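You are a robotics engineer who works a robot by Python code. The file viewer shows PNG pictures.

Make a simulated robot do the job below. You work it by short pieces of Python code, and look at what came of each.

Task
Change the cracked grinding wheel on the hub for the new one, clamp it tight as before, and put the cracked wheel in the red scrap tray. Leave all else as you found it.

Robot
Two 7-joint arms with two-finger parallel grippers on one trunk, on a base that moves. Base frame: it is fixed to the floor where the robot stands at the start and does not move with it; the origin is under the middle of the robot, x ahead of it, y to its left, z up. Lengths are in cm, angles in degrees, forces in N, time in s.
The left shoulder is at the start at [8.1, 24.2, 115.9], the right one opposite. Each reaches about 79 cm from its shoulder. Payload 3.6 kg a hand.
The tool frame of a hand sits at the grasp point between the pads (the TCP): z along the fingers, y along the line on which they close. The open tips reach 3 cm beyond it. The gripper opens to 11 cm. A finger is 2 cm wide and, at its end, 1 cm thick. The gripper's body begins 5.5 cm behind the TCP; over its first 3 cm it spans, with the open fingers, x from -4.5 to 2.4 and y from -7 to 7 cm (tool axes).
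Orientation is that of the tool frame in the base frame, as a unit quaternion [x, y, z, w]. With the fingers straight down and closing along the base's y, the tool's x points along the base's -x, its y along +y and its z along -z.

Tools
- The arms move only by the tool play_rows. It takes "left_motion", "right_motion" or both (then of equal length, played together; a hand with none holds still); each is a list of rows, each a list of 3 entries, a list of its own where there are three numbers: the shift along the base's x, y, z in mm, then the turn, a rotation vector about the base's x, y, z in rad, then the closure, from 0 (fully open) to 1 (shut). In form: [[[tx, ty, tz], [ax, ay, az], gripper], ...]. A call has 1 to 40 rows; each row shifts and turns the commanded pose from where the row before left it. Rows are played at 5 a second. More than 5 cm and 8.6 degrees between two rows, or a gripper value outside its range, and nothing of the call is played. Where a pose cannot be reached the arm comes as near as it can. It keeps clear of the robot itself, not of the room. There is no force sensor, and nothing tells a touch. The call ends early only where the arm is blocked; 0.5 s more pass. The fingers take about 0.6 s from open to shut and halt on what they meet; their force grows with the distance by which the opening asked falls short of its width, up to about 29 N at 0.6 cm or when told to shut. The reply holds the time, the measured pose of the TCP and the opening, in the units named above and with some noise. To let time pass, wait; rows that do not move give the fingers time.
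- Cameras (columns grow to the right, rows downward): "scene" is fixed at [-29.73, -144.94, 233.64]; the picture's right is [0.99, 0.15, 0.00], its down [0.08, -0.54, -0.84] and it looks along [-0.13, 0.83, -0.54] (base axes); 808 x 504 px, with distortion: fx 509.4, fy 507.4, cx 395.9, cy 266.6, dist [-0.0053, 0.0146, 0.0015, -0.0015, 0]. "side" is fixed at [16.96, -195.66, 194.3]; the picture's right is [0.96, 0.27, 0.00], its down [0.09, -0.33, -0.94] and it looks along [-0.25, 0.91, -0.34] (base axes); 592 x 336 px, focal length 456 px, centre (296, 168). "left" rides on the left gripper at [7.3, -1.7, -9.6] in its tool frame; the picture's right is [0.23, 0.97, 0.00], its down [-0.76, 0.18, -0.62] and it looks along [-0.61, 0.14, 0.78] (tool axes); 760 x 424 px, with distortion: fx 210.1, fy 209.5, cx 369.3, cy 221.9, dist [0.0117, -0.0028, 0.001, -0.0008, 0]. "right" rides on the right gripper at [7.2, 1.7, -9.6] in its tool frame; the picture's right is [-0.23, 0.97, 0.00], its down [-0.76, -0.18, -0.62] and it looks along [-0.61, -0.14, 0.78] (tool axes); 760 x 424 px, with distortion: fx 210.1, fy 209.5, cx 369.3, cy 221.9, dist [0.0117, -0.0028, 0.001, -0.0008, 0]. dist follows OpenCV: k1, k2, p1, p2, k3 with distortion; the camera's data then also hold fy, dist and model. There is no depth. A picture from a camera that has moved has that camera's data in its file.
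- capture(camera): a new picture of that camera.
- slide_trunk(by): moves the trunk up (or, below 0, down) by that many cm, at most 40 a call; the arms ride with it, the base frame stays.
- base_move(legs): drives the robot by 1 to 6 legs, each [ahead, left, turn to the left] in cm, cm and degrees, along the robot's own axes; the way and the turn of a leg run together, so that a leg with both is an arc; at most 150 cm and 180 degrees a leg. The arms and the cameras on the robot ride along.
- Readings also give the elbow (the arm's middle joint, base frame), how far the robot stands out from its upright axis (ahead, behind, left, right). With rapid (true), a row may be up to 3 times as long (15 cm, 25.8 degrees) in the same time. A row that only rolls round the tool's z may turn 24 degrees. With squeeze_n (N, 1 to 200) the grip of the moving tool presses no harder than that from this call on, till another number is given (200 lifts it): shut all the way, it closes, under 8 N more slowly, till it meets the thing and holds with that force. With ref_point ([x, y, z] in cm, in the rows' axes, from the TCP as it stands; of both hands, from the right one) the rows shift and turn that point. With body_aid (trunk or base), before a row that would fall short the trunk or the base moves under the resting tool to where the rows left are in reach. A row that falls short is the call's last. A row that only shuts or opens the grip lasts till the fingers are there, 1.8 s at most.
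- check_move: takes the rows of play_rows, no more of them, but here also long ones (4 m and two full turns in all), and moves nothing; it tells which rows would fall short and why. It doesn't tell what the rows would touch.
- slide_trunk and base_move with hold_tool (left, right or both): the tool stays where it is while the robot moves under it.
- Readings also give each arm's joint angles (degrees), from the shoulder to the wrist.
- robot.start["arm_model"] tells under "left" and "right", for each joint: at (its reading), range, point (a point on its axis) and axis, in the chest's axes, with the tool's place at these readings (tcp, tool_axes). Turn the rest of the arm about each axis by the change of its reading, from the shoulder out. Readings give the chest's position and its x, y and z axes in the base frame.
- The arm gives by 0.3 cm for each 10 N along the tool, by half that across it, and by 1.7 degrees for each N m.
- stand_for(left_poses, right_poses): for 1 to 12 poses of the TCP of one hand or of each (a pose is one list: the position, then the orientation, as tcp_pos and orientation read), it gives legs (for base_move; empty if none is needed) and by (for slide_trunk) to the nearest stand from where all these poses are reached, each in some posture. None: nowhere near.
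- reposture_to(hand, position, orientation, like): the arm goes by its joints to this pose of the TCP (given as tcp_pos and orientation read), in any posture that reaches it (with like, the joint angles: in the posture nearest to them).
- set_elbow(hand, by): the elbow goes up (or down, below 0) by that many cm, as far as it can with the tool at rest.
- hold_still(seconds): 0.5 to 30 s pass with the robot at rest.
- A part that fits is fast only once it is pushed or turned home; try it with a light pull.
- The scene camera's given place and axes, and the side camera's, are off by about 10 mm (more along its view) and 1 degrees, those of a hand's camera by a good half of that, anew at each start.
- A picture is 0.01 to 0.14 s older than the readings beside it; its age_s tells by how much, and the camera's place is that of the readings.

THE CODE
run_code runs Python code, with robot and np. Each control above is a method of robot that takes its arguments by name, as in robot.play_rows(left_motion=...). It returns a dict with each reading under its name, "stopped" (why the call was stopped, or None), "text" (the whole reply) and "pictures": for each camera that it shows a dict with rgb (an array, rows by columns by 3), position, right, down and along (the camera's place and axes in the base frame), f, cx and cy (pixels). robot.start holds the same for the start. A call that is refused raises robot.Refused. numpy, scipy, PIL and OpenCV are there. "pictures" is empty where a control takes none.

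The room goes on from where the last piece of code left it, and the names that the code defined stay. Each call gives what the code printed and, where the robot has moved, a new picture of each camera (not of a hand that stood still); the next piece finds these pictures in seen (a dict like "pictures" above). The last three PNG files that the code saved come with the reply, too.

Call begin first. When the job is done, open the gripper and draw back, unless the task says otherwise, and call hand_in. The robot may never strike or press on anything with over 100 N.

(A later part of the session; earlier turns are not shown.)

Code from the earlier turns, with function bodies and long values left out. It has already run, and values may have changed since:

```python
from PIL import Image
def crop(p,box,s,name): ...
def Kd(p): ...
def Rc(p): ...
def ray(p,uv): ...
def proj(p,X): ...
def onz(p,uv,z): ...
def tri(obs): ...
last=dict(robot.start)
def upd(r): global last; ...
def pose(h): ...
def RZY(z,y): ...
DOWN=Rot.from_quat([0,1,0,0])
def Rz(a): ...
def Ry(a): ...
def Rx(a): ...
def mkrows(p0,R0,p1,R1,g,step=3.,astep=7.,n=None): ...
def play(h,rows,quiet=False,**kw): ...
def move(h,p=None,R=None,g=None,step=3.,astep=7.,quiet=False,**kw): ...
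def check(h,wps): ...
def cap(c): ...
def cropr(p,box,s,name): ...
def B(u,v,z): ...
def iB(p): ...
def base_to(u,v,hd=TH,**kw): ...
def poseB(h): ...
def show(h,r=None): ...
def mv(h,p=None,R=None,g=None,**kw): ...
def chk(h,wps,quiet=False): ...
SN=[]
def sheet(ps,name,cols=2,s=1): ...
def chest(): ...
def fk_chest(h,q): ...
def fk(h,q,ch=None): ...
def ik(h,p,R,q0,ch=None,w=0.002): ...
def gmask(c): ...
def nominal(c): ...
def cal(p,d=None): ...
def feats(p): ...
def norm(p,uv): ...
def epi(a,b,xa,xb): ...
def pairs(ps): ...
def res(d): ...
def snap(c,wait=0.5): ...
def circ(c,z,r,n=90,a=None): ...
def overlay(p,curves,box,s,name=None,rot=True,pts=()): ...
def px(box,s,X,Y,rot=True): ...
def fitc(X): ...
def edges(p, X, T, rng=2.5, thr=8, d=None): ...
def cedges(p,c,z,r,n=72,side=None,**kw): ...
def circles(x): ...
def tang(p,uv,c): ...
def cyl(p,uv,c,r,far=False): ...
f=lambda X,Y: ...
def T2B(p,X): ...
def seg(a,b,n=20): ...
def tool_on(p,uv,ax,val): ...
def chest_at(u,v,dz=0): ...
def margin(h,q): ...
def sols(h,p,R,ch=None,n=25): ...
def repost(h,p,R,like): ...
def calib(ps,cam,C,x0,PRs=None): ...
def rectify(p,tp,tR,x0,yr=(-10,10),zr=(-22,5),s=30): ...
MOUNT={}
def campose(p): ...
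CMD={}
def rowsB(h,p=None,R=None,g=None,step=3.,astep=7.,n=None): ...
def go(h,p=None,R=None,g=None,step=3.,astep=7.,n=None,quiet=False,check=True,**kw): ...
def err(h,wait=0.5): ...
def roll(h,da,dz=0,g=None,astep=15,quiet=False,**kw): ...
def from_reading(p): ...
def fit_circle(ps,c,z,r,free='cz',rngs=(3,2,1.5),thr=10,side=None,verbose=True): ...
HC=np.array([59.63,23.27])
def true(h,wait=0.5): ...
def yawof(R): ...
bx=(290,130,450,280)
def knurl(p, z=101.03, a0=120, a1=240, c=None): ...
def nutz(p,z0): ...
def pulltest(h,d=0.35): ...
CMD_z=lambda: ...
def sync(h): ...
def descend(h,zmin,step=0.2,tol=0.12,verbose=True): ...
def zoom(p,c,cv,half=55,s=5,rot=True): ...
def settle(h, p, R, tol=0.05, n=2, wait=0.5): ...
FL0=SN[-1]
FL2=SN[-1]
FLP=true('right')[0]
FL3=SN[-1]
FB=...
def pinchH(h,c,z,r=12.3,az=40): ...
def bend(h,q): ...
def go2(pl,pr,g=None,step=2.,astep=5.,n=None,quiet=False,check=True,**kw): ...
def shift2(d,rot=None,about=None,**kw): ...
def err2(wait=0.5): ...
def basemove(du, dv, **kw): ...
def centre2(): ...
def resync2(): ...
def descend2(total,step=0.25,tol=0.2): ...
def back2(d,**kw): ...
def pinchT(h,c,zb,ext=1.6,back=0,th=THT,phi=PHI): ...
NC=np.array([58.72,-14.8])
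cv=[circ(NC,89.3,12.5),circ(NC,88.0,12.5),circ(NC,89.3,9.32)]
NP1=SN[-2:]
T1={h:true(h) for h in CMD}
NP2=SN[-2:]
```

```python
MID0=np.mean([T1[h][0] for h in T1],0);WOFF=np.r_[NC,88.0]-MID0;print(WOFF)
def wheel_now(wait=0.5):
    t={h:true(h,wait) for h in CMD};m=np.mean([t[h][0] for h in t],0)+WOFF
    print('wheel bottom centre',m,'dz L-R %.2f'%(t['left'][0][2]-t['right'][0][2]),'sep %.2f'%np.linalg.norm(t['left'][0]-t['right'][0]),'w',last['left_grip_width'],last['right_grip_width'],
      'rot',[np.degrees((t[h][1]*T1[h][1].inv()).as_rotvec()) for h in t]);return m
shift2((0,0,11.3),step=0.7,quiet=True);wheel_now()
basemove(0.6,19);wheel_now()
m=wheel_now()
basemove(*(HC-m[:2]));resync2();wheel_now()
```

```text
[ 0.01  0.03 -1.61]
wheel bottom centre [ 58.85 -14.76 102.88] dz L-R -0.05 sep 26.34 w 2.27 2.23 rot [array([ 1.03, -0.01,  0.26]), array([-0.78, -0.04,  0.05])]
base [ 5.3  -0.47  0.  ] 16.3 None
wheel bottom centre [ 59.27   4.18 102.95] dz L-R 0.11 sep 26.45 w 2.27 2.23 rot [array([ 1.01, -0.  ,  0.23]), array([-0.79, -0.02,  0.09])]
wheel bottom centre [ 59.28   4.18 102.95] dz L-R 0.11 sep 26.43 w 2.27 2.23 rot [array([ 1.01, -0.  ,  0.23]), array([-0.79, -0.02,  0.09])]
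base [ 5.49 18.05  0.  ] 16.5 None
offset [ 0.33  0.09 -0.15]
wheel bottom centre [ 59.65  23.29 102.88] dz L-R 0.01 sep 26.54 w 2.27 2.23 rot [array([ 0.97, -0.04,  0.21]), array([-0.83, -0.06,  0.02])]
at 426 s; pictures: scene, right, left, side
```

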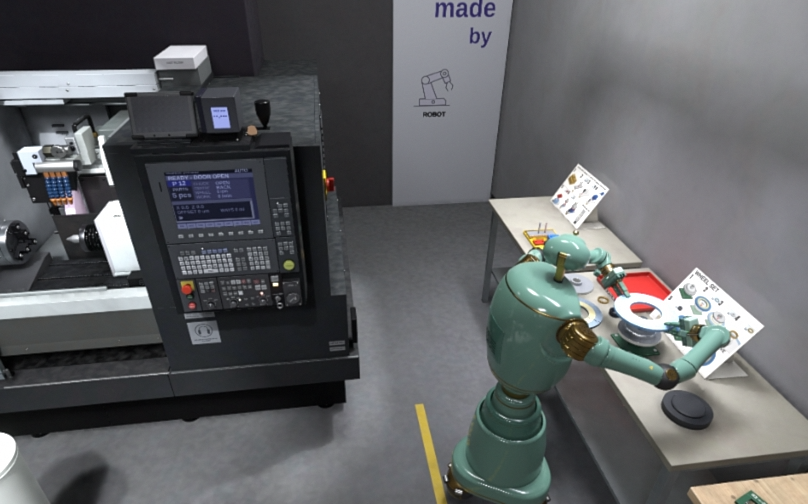

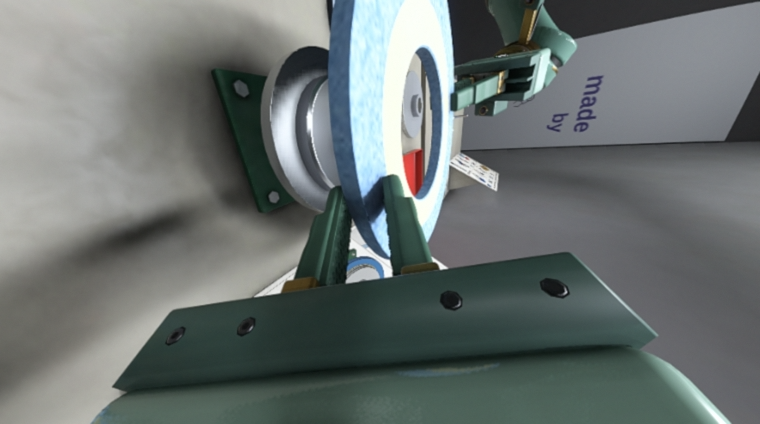

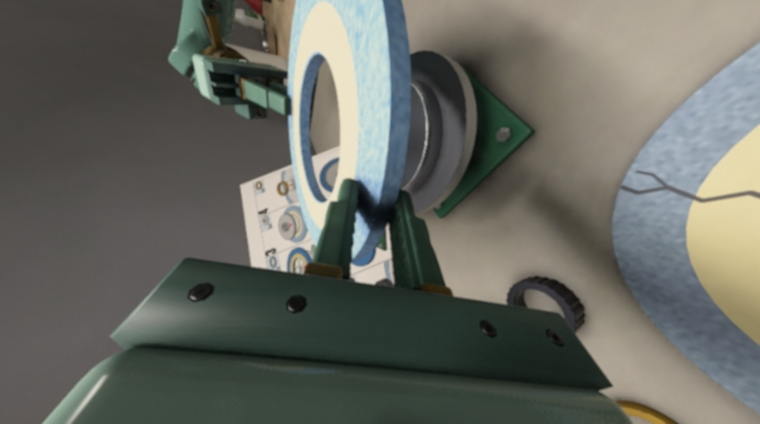

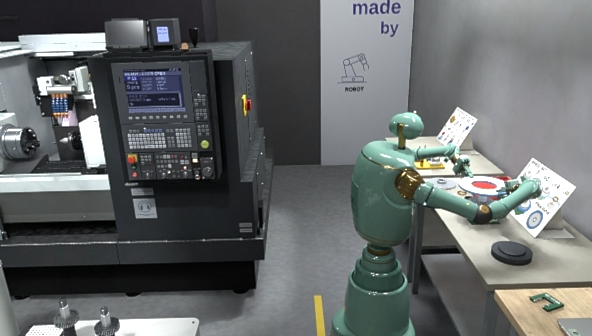

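```python
shift2((0,0,-6.4),step=0.7,quiet=True);m=wheel_now();PP=SN[-2:]
ims=[]
for p in PP:
    print(p['cam'])
    x=fit_circle([p],m[:2],m[2]+1.3,9.32,'cz');x2=fit_circle([p],m[:2],m[2]+1.3,12.5,'cz',rngs=(3,2))
    cv=[circ(x[:2],x[2],9.32),circ(x[:2],x[2],6.35),circ(HC,99.95,1.8,30),circ(HC,93.45,8.8),circ(HC,92.2,8.8),circ(HC,95.25,6.0)]
    ims.append(overlay(p,cv,(280,0,460,270),4,rot=False))
Image.fromarray(np.hstack(ims)).save('a.png')
```

```text
wheel bottom centre [59.57 23.26 96.55] dz L-R 0.06 sep 26.49 w 2.26 2.23 rot [array([ 0.93, -0.03,  0.16]), array([-0.87, -0.05,  0.04])]
left
c [59.58 23.34] z 97.73 r 9.32 n 49 med 0.23
c [59.44 23.35] z 97.77 r 12.50 n 28 med 0.15
right
c [59.6  23.18] z 97.96 r 9.32 n 47 med 0.13
c [59.6  23.13] z 97.95 r 12.50 n 41 med 0.15
at 430 s; pictures: scene, right, left, side, a.png
```

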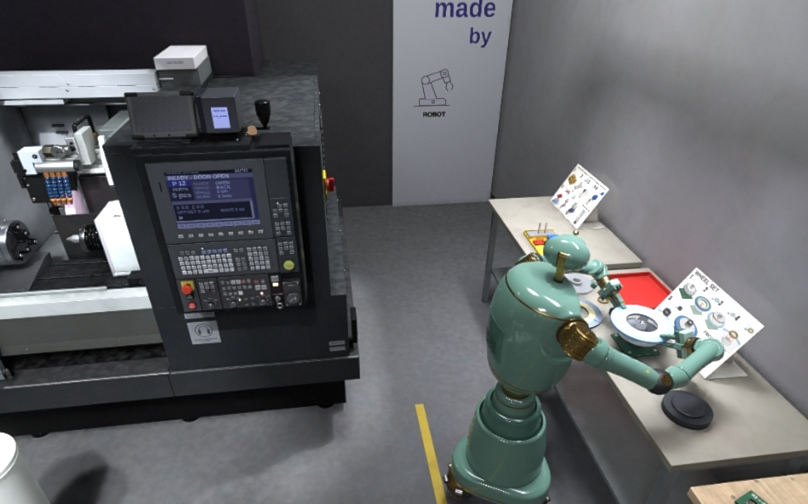

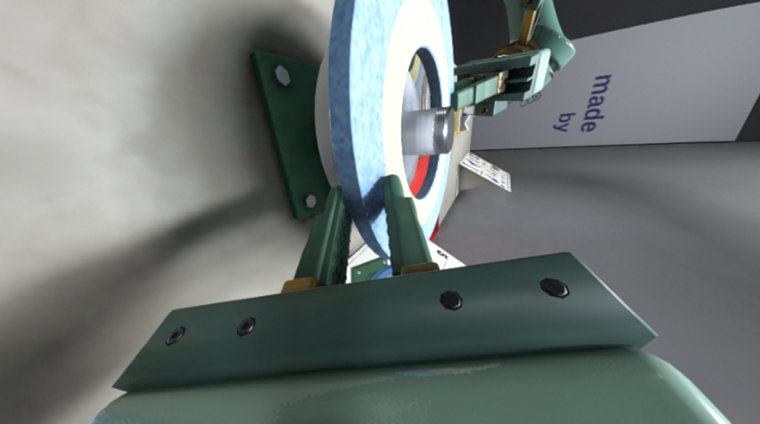

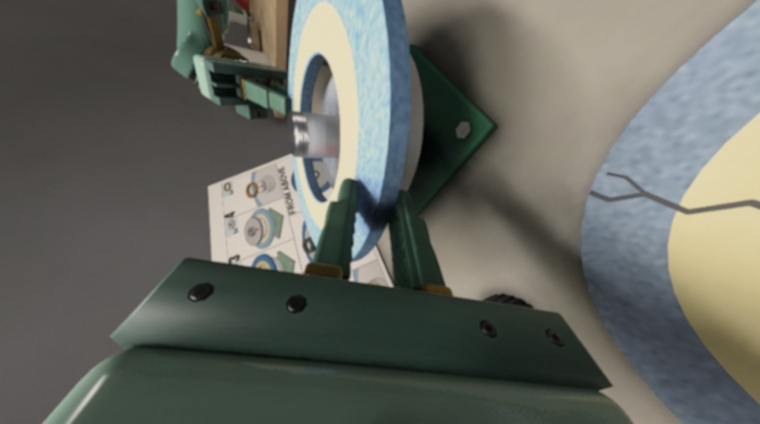

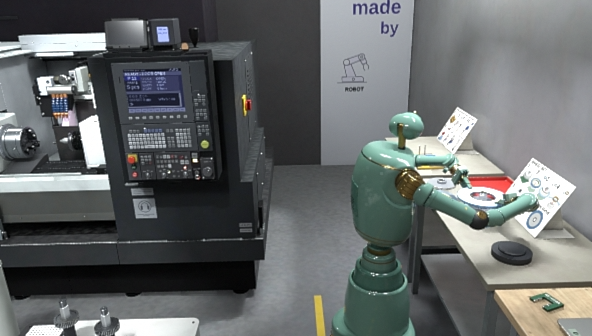

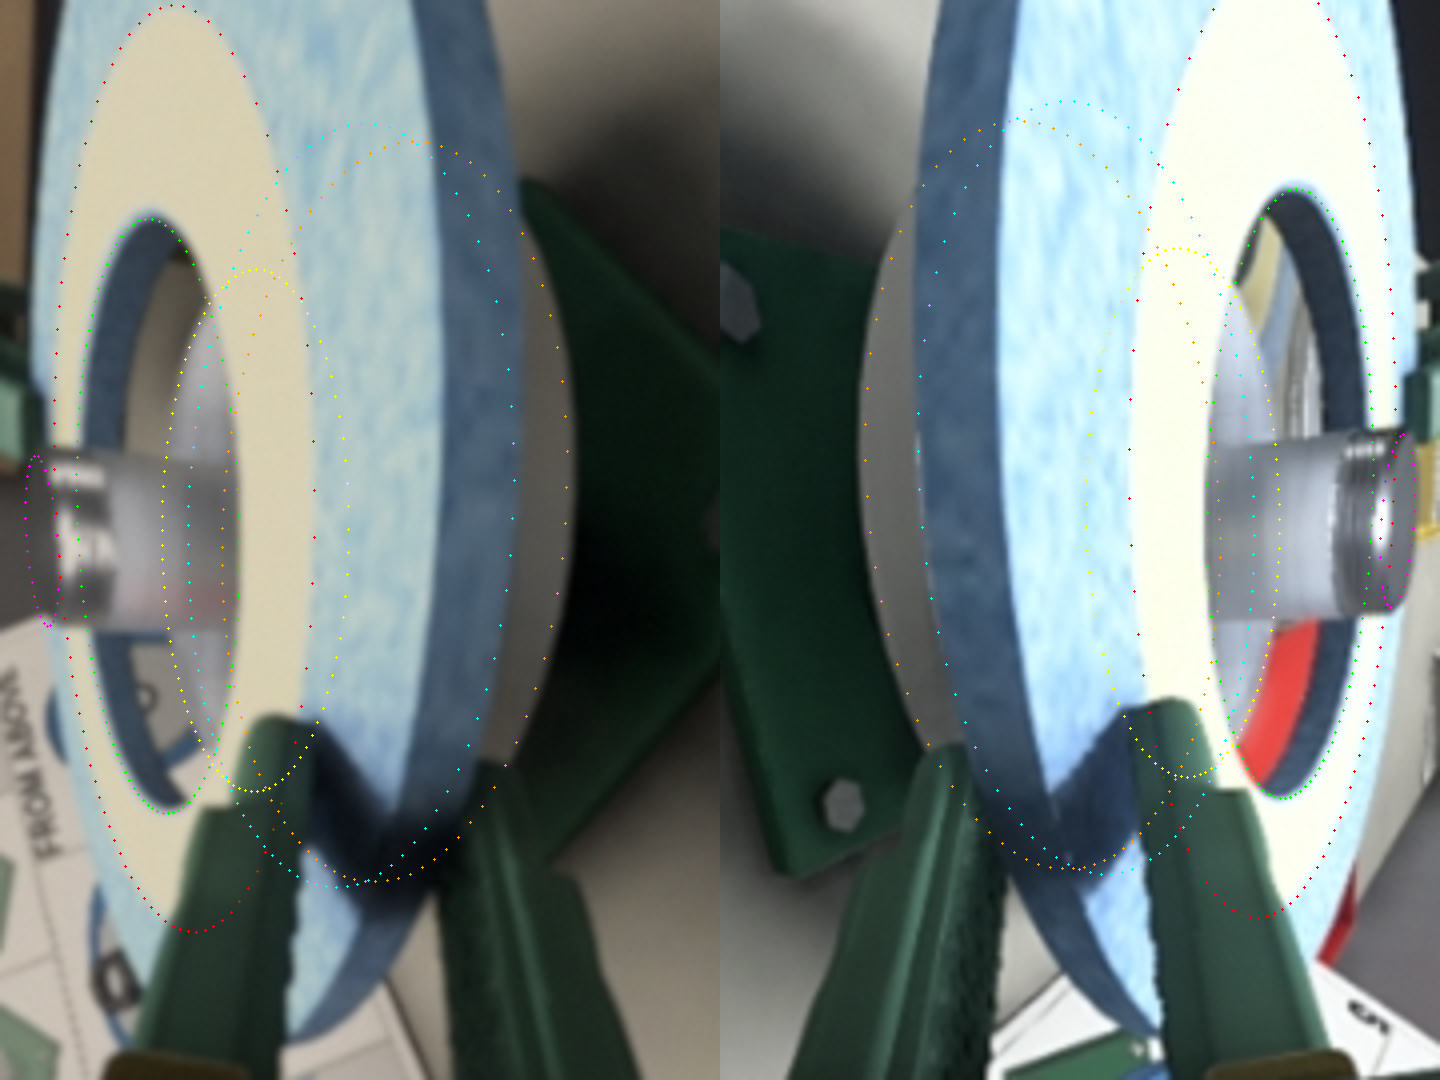

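```python
shift2((0.05,0,-0.9),step=0.4,quiet=True);wheel_now()
descend2(2.75,step=0.25,tol=0.27);wheel_now();PP=SN[-2:]
Image.fromarray(np.hstack([overlay(p,[],(280,0,460,270),4,rot=False) for p in PP])).save('a.png')
```

```text
wheel bottom centre [59.64 23.31 95.61] dz L-R 0.02 sep 26.39 w 2.26 2.23 rot [array([ 0.85,  0.01, -0.01]), array([-0.88, -0.08, -0.07])]
  d 0.25 left z 97.09 lag 0.19 right z 97.11 lag 0.12
  d 0.50 left z 96.73 lag 0.08 right z 96.75 lag 0.01
  d 0.75 left z 96.51 lag 0.11 right z 96.37 lag -0.12
  d 1.00 left z 96.21 lag 0.06 right z 96.32 lag 0.08
  d 1.25 left z 96.05 lag 0.15 right z 96.08 lag 0.09
  d 1.50 left z 95.68 lag 0.03 right z 95.81 lag 0.07
  d 1.75 left z 95.43 lag 0.03 right z 95.54 lag 0.05
  d 2.00 left z 95.23 lag 0.08 right z 95.33 lag 0.09
  d 2.25 left z 95.11 lag 0.21 right z 95.09 lag 0.10
  d 2.50 left z 95.10 lag 0.45 right z 95.08 lag 0.34
contact
wheel bottom centre [59.64 23.3  93.5 ] dz L-R -0.03 sep 26.52 w 2.26 2.23 rot [array([ 0.72, -0.41,  0.21]), array([-0.55, -0.09, -0.01])]
at 440 s; pictures: scene, right, left, side, a.png
```

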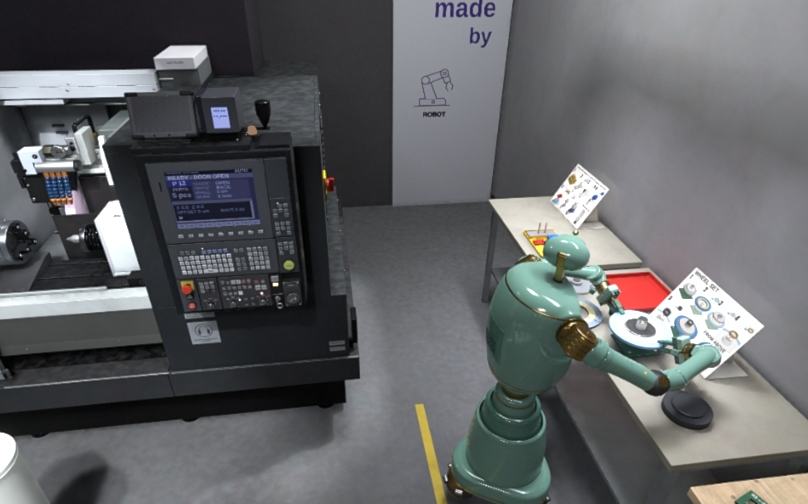

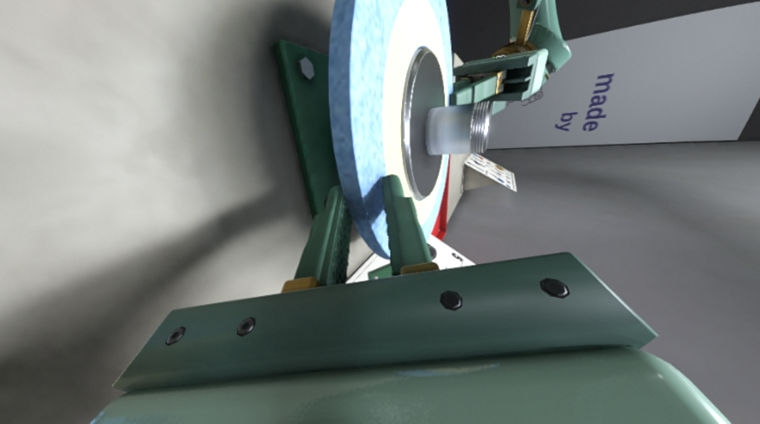

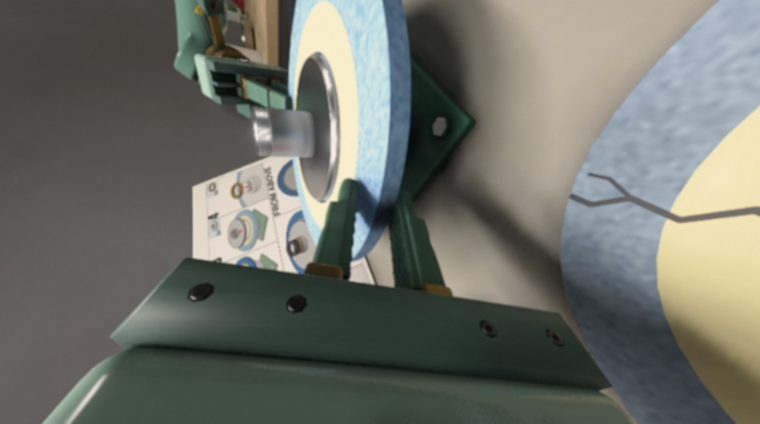

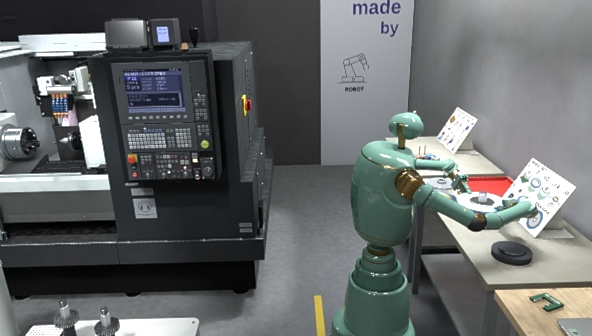

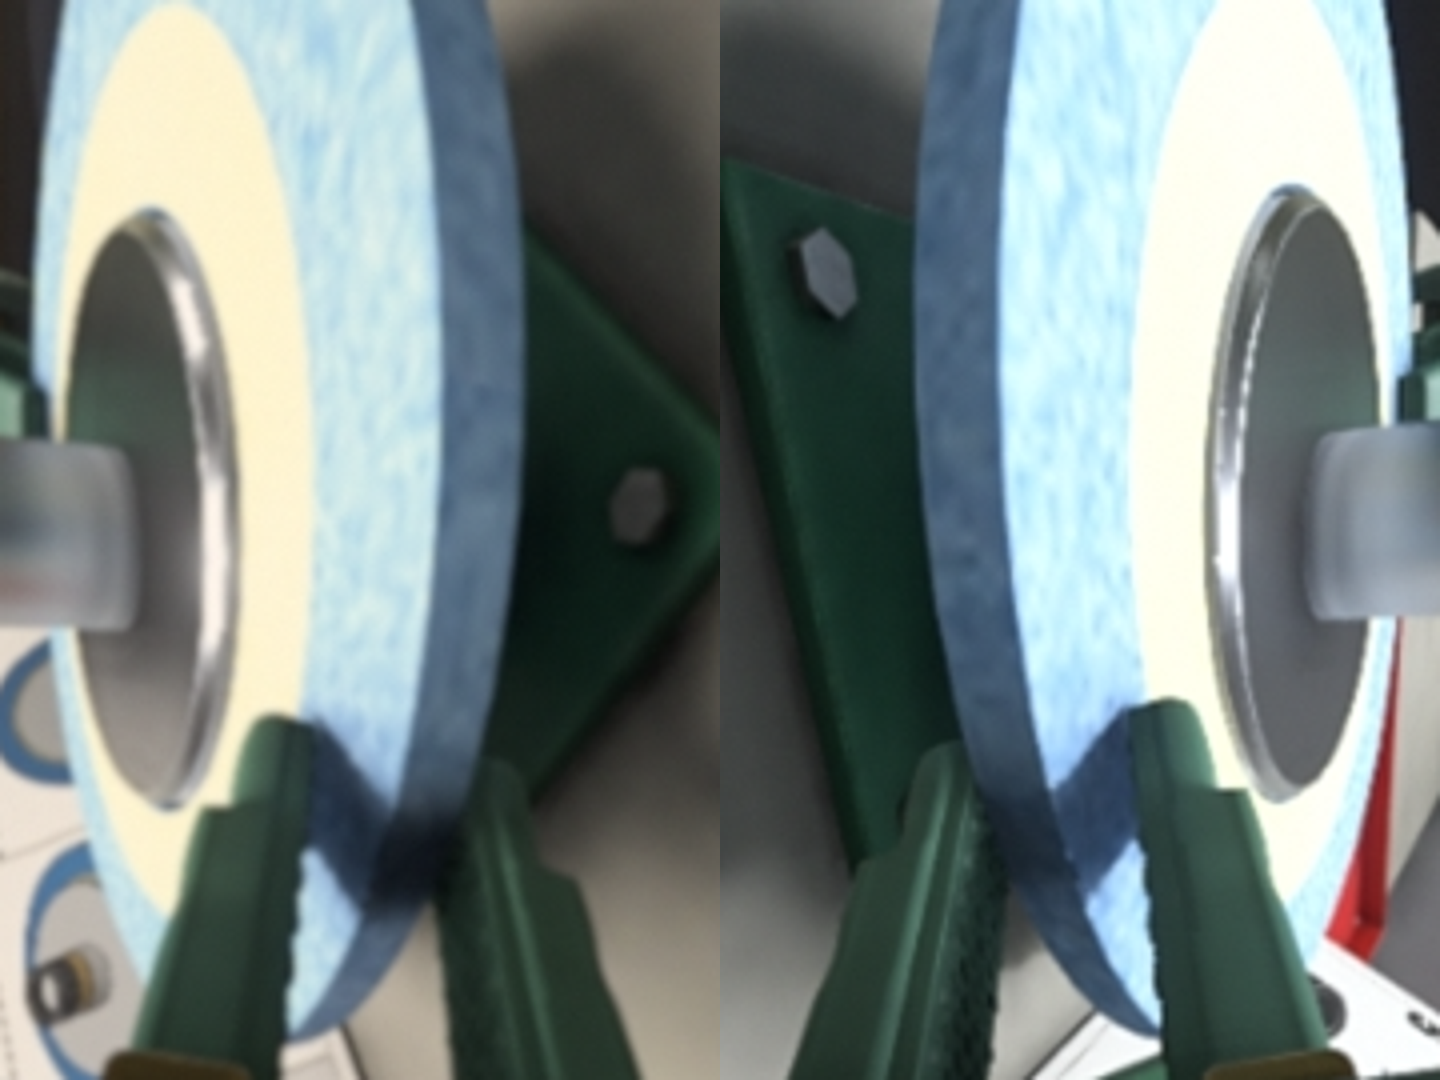

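```python
shift2((0,0,0.2),quiet=True,check=False)
go2(None,None,g=0.64,quiet=True,squeeze_n=200);sync('left');sync('right');print(last['left_grip_width'],last['right_grip_width'])
back2(4.5,step=0.8,quiet=True)
shift2((0,0,9),step=1.5)
NW=[snap('left'),snap('right')]
for p in NW: fit_circle([p],HC,94.75,12.5,'cz');fit_circle([p],HC,94.75,9.32,'cz')
```

```text
sync left [55.99 35.94 94.91]
sync right [63.2  10.67 94.99]
3.94 3.92
left p [ 54.83  39.76 106.05] z [0.248, -0.848, -0.469] y [-0.128, 0.451, -0.883] w 3.94 J [55.0, 64.2, -37.0, 111.3, 135.0, -67.5, 64.4] t 446.6 
right p [ 64.29   6.85 105.97] z [-0.246, 0.85, -0.467] y [-0.127, 0.449, 0.884] w 3.92 J [80.3, 26.5, -49.7, 58.9, 156.7, -112.9, 54.0] t 446.6 
c [59.62 23.41] z 94.72 r 12.50 n 55 med 0.23
c [59.68 23.33] z 94.65 r 9.32 n 69 med 0.24
c [59.68 23.3 ] z 94.77 r 12.50 n 56 med 0.13
c [59.68 23.34] z 94.78 r 9.32 n 64 med 0.14
at 448 s; pictures: scene, right, left, side
```

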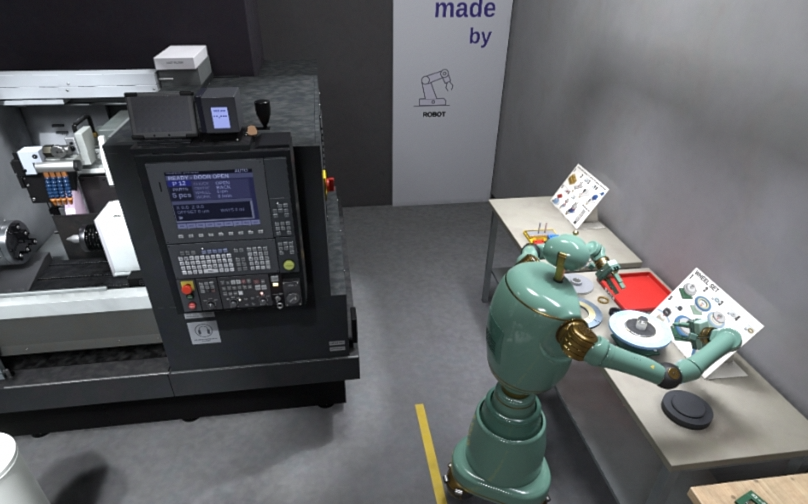

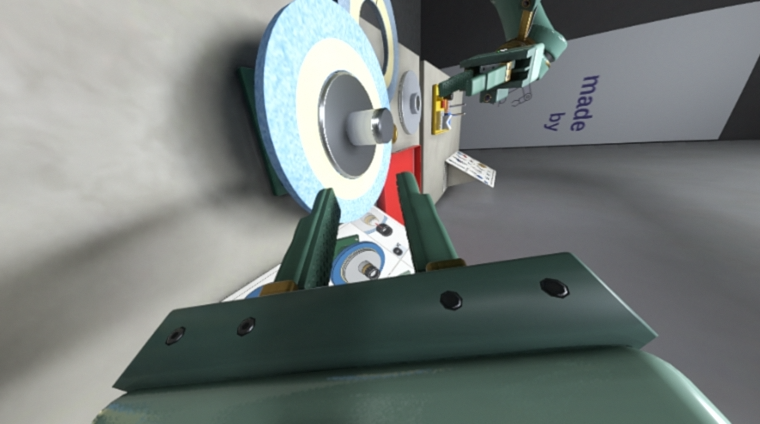

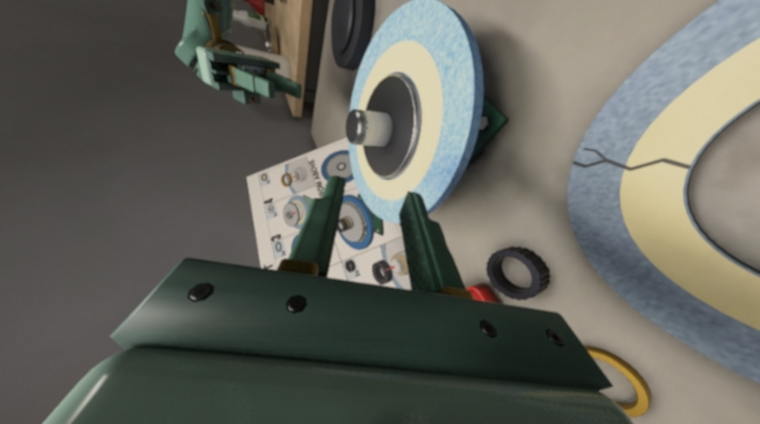

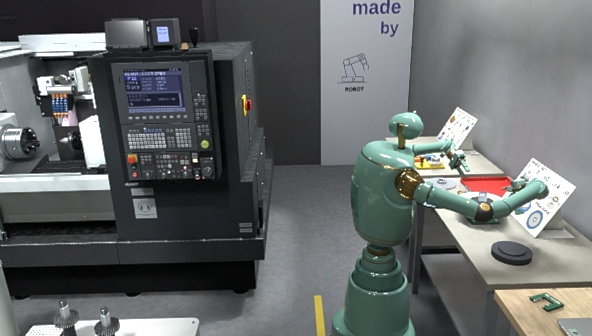

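```python
go('left',(48,56,112),Ry(-30)*Rx(-30)*DOWN,g=0)
go('right',(54,8,110),DOWN,g=0.3)
basemove(-1.4,41.9);sync('left');sync('right')
go('right',(*FLP[:2],102),DOWN)
FA=[snap('right')]
go('right',(*FLP[:2],94),DOWN,quiet=True);FA.append(snap('right'))
for p in FA+FB[:2]: fit_circle([p],FLP[:2],86.3,8.8,'cz')
```

```text
left p [ 47.93  55.79 111.96] z [0.439, -0.5, -0.747] y [0.247, 0.866, -0.434] w 11.01 J [54.9, 100.4, -31.4, 118.3, 143.0, -72.8, 31.4] t 449.5 
right p [ 54.12   8.02 109.86] z [0.002, -0.002, -1.0] y [0.003, 1.0, -0.002] w 7.74 J [113.6, 28.0, -85.5, 96.8, 146.7, -123.7, 113.9] t 452.6 
base [ 4.55 60.45  0.  ] 16.3 None
sync left [ 46.79  97.61 111.87]
sync right [ 52.96  49.8  109.87]
right p [ 53.98  70.94 102.17] z [0.001, -0.004, -1.0] y [0.005, 1.0, -0.004] w 7.74 J [104.5, -9.6, -87.8, 63.4, 131.6, -114.7, 111.7] t 460.0 
c [53.91 71.1 ] z 86.46 r 8.80 n 71 med 0.12
c [54.09 71.09] z 86.40 r 8.80 n 57 med 0.12
c [54.2  70.96] z 86.52 r 8.80 n 38 med 0.13
c [54.06 70.94] z 86.37 r 8.80 n 72 med 0.12
at 462 s; pictures: scene, right, left, side
```

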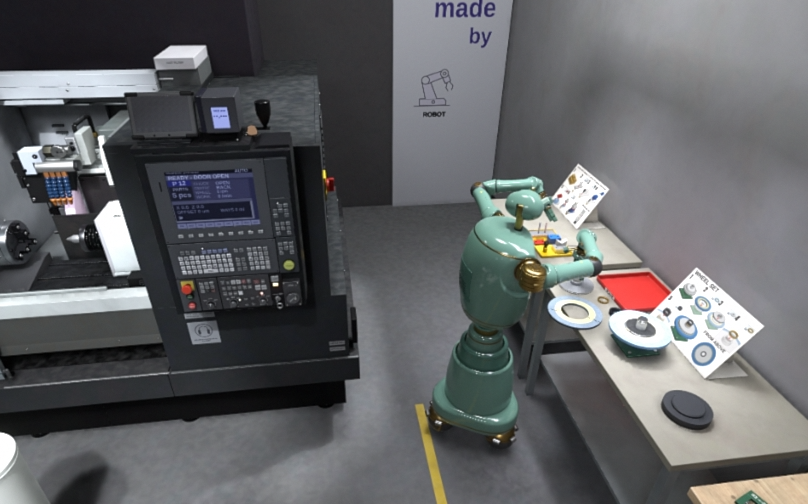

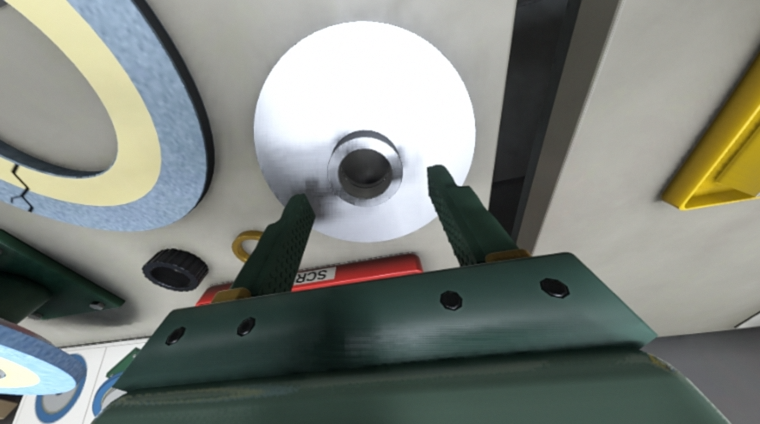

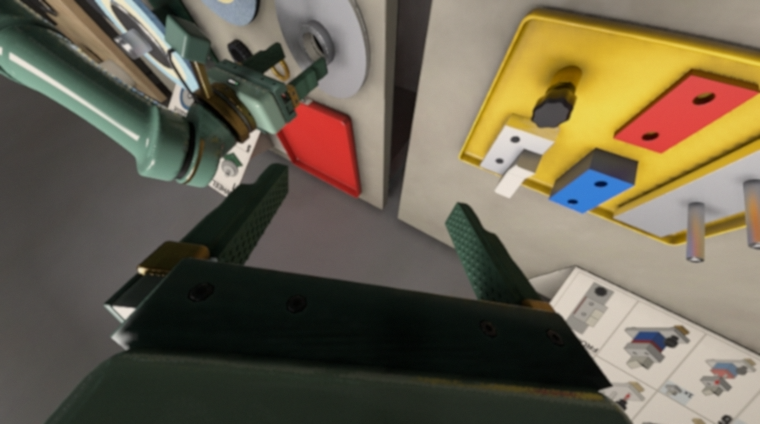

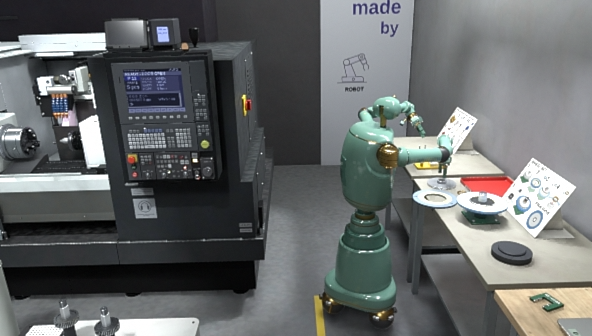

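```python
def in_tool(p):
    # picture with camera pose in an upright tool frame (TCP at the origin, hand as DOWN)
    t,M=MOUNT[p['cam']];q=dict(p);q['position']=DOWN.apply(t);q['right'],q['down'],q['along']=(DOWN.as_matrix()@M).T;return q
settle('right',(53.95,70.98,89.7),DOWN);err('right')
go('right',g=1,n=1);err('right');FLP1=true('right')[0]
go('right',CMD['right'][0]+[0,0,3],step=0.4,quiet=True);err('right');FL4=SN[-1]
for p in(FL0,FL2,FL3,FL4):
    q=in_tool(p);fit_circle([q],(0,0),-3.35,8.8,'cz');fit_circle([q],(0,0),-1.5,2.9,'c',side=-1,rngs=(2,1.5))
Image.fromarray(np.hstack([overlay(p,[],bx,4,rot=False) for p in(FL2,FL4)])).save('a.png')
```

```text
right pose [53.99 70.79 89.69] err [ 0.04 -0.19 -0.01] rot [ 0.02 -0.02 -0.24] | read-err [ 0.04 -0.13 -0.05] w 7.74
right p [53.94 70.87 89.68] z [0.0, 0.0, -1.0] y [0.005, 1.0, 0.0] w 5.77 J [91.3, -9.4, -92.2, 63.0, 115.2, -103.2, 105.6] t 466.8 
right pose [53.89 70.82 89.72] err [-0.06 -0.16  0.02] rot [ 0.01  0.05 -0.22] | read-err [-0.01 -0.11 -0.02] w 5.77
right pose [54.02 70.86 92.62] err [ 0.07 -0.12 -0.08] rot [-0.11  0.15 -0.27] | read-err [ 0.1  -0.09 -0.08] w 5.77
c [0.12 0.05] z -3.23 r 8.80 n 40 med 0.24
c [0.12 0.05] z -1.50 r 2.90 n 24 med 0.26
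c [0.13 0.08] z -3.25 r 8.80 n 43 med 0.22
c [0.13 0.08] z -1.50 r 2.90 n 35 med 0.11
c [0.1  0.08] z -3.26 r 8.80 n 38 med 0.13
c [0.12 0.07] z -1.50 r 2.90 n 35 med 0.11
c [0.15 0.08] z -3.21 r 8.80 n 44 med 0.14
c [0.17 0.07] z -1.50 r 2.90 n 34 med 0.10
at 470 s; pictures: scene, right, side, a.png
```

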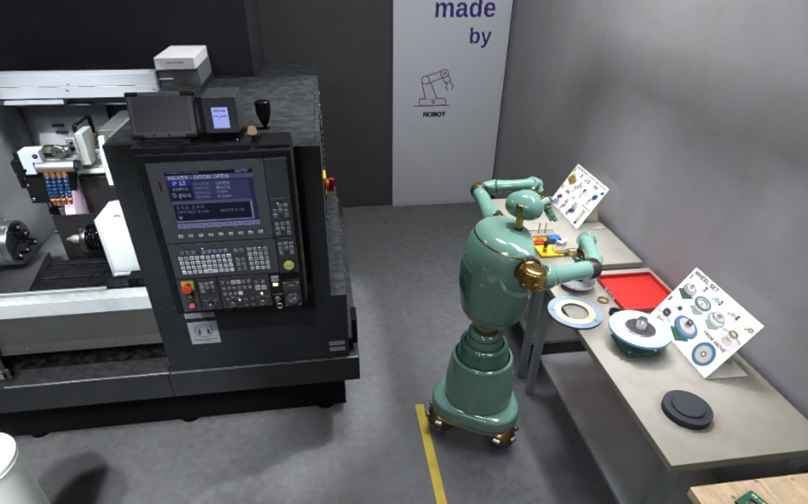

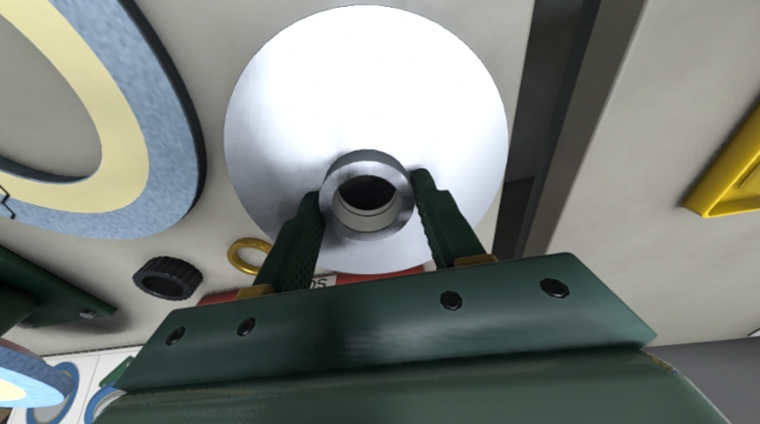

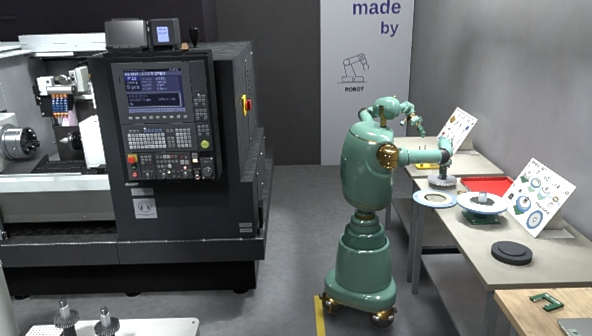

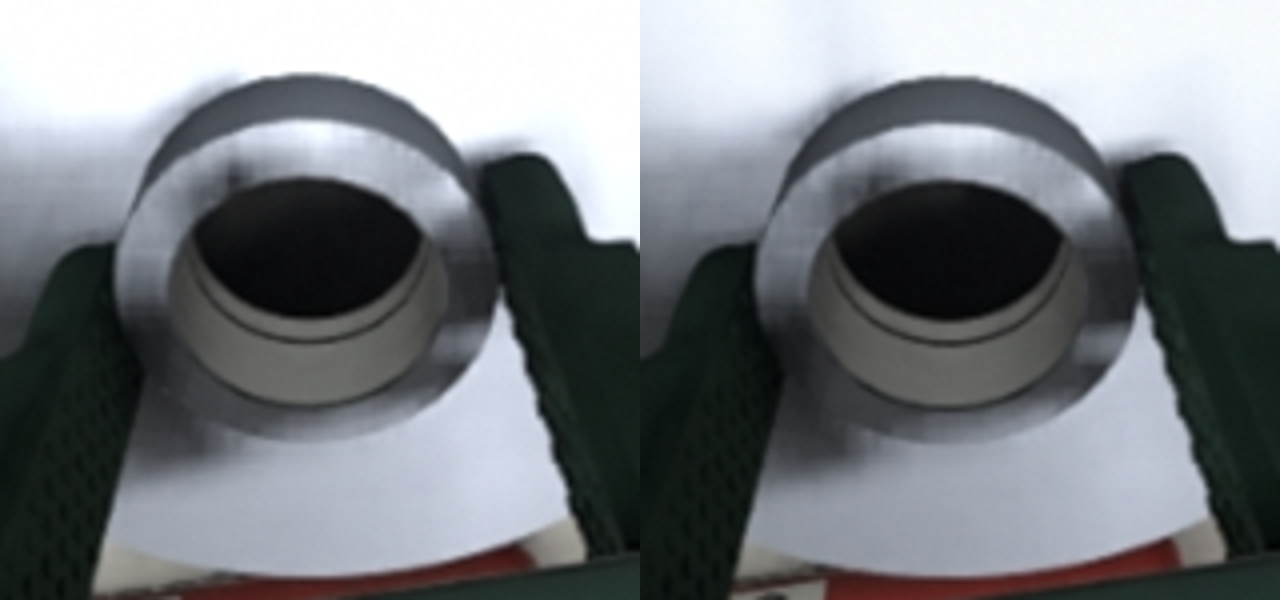

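```python
go('right',(54,66,100),step=1.5,quiet=True)
go('right',(55,45,107.5),step=1.5,quiet=True)
basemove(0.3,-10);sync('right')
go('right',(59.68,23.28,107.5),DOWN,step=1.5,quiet=True)
settle('right',(59.68,23.28,105.2),DOWN,n=3);err('right');p=SN[-1]
print(last['right_joint angles'])
overlay(p,[circ(HC,99.95,1.8,40),circ(HC,94.75,12.5)],(180,0,560,290),3,'a.png',rot=False)
```

```text
base [ 4.69 50.2   0.  ] 16.3 None
sync right [ 55.26  34.51 107.49]
right pose [ 59.64  23.24 105.21] err [-0.04 -0.04  0.01] rot [ 0.    0.11 -0.23] | read-err [-0.01 -0.02  0.  ] w 5.77
[103.6, 45.1, -81.0, 87.8, 137.8, -127.5, 89.1]
at 483 s; pictures: scene, right, left, side, a.png
```

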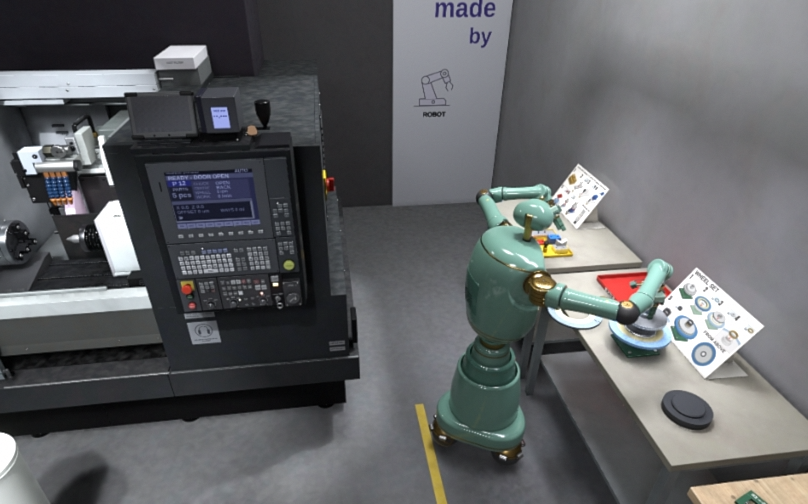

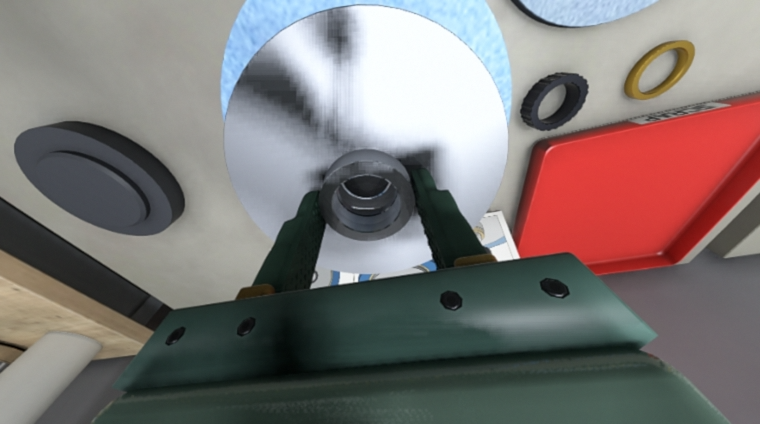

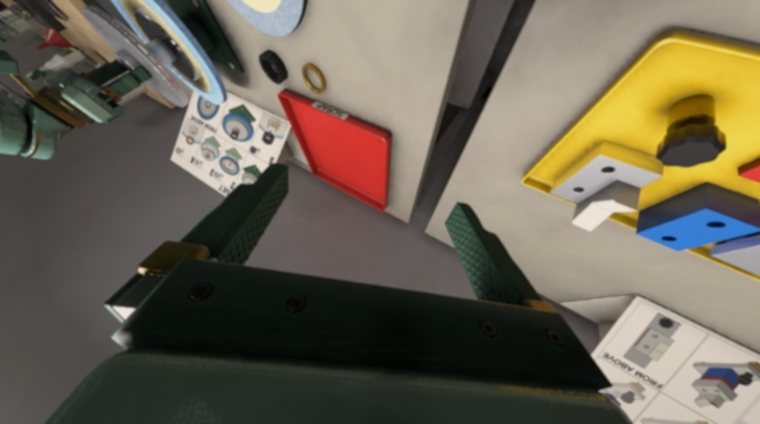

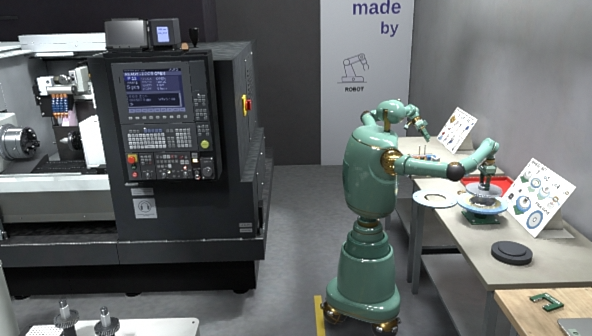

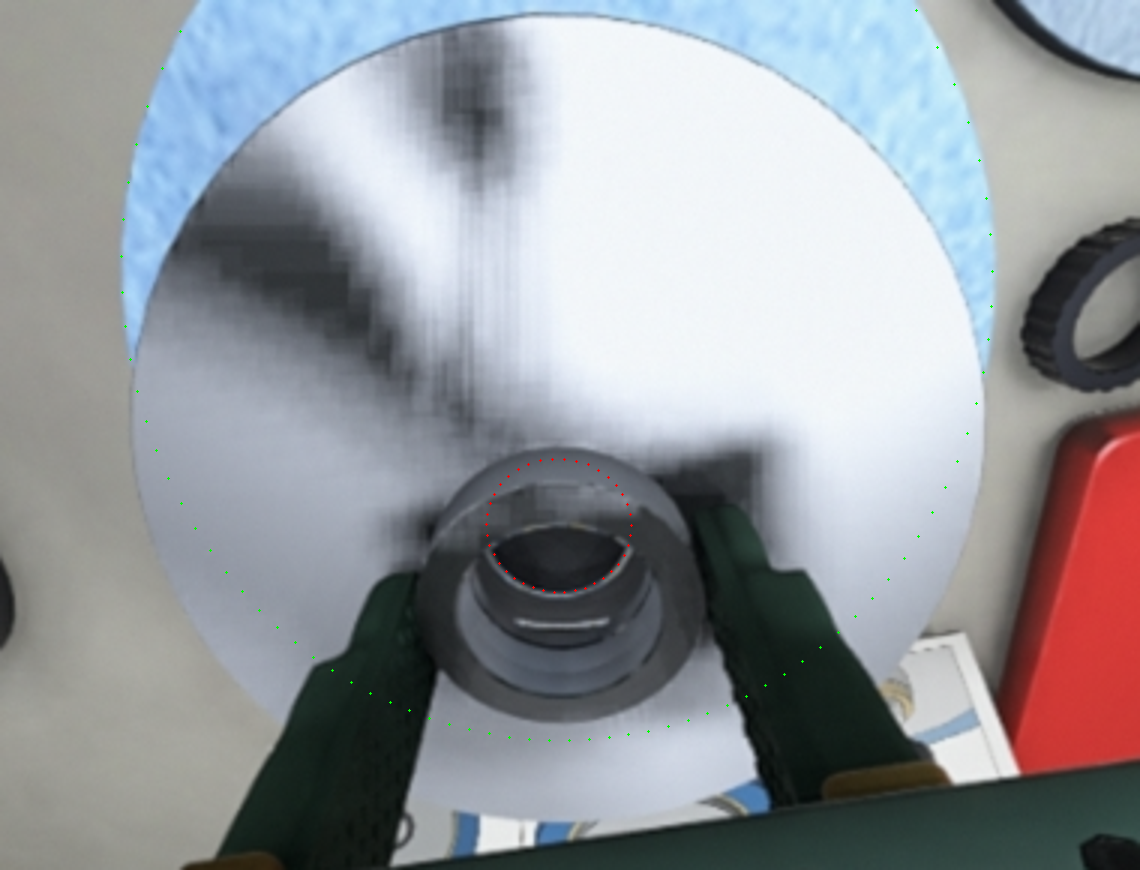

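```python
go('right',CMD['right'][0]+[-0.04,0.02,0],quiet=True,check=False)
c=descend('right',99.0,step=0.25,tol=0.25);err('right');FL5=SN[-1]
Image.fromarray(np.hstack([overlay(p,[],(220,0,520,290),2.4,rot=False) for p in(FL0,FL5)])).save('a.png')
```

```text
contact [(104.95, 104.89), (104.7, 104.67), (104.45, 104.45), (104.2, 104.15), (103.95, 103.79), (103.7, 103.59), (103.45, 103.33), (103.2, 103.28), (102.95, 102.96), (102.7, 102.77), (102.45, 102.76)] z 102.76
right pose [ 59.61  23.28 102.75] err [-0.03 -0.02  0.3 ] rot [-0.32  0.25 -0.36] | read-err [-0.01  0.01  0.3 ] w 5.77
at 490 s; pictures: scene, right, side, a.png
```

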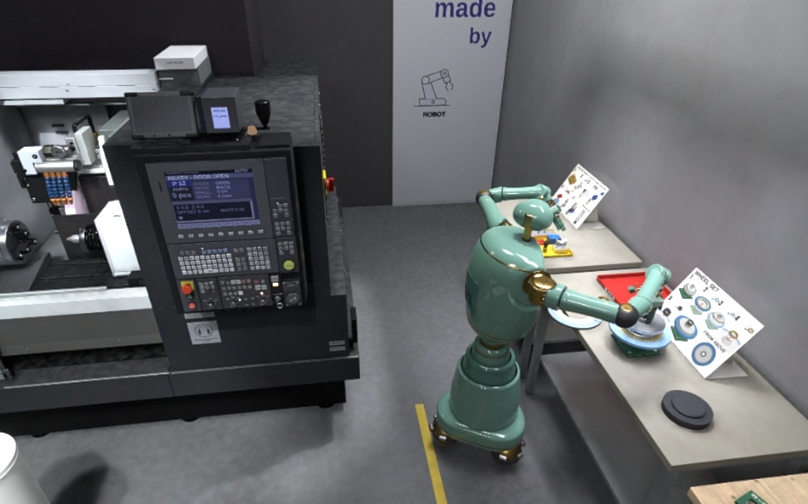

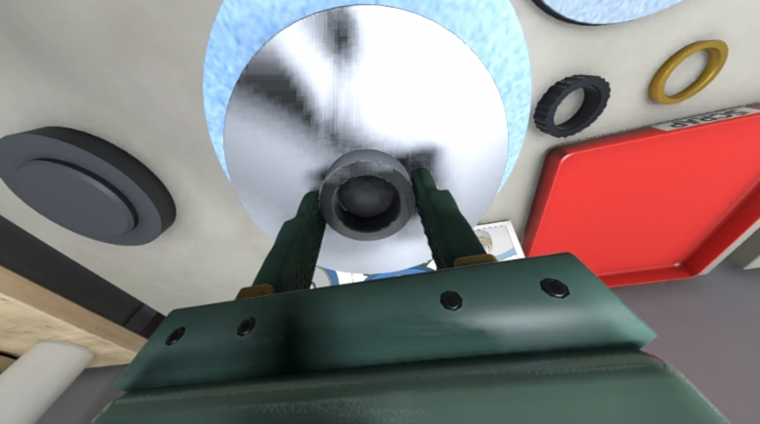

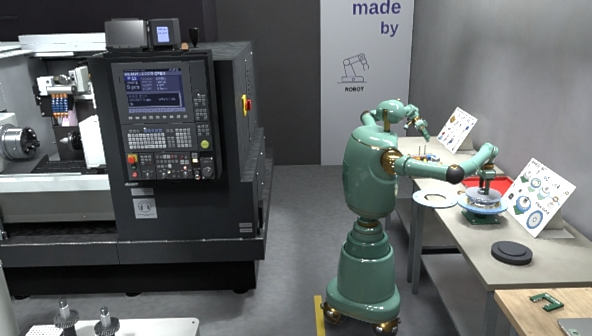

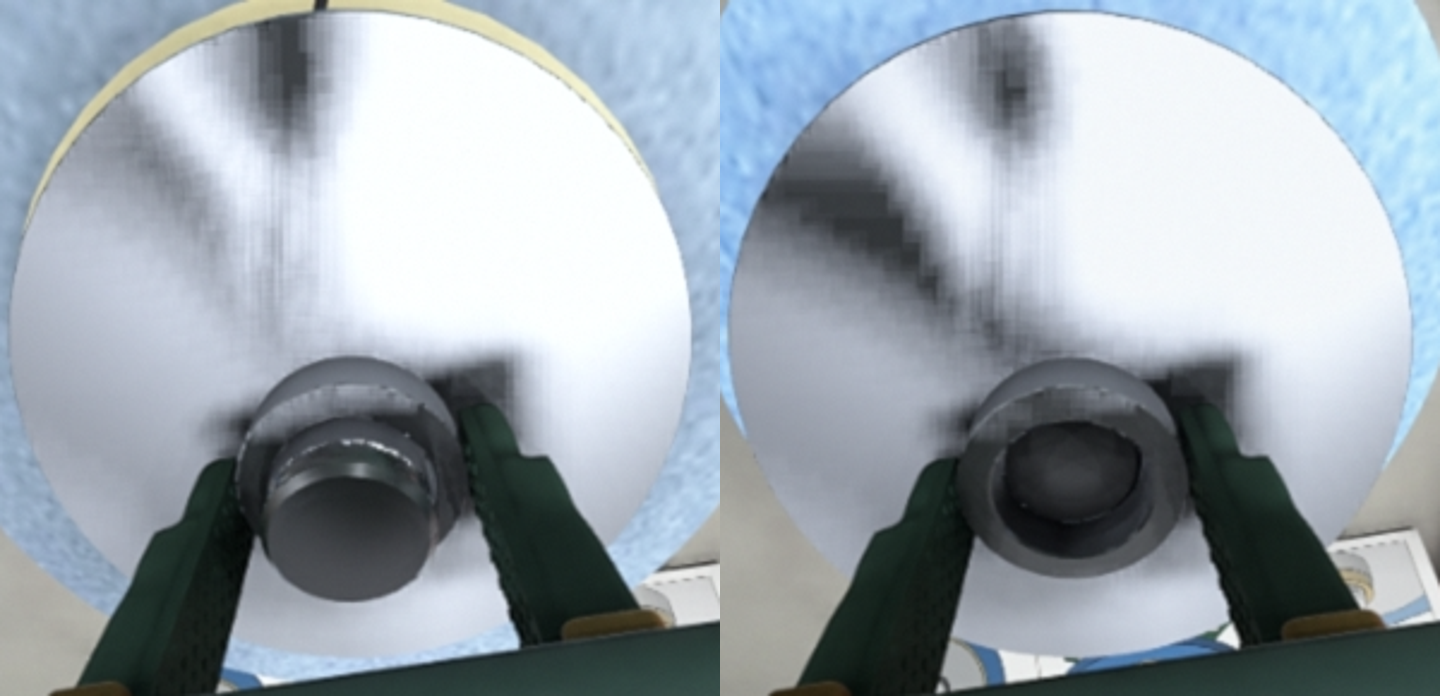

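```python
go('right',CMD['right'][0]+[0,0,0.6],quiet=True,check=False);sync('right')
go('right',CMD['right'][0]+[-0.03,-0.1,0],quiet=True,check=False);err('right')
c=descend('right',99.0,step=0.25,tol=0.25);err('right');FL5=SN[-1]
Image.fromarray(np.hstack([overlay(p,[],bx,4,rot=False) for p in(FL0,FL5)])).save('a.png')
```

```text
sync right [ 59.64  23.29 103.12]
right pose [ 59.64  23.29 103.12] err [0.03 0.1  0.  ] rot [ 0. -0. -0.] | read-err [0.06 0.06 0.04] w 5.77
contact [(102.87, 102.89), (102.62, 102.62), (102.37, 102.35), (102.12, 102.21), (101.87, 101.78), (101.62, 101.59), (101.37, 101.31), (101.12, 101.01), (100.87, 100.8), (100.62, 100.47), (100.37, 100.53), (100.12, 100.09), (99.87, 99.95), (99.62, 99.64), (99.37, 99.43), (99.12, 99.41), (99.0, 99.41)] z 99.41
right pose [59.55 23.28 99.37] err [-0.06  0.09  0.37] rot [ 0.   -0.19 -0.07] | read-err [-0.08 -0.02  0.41] w 5.77
at 503 s; pictures: scene, right, side, a.png
```

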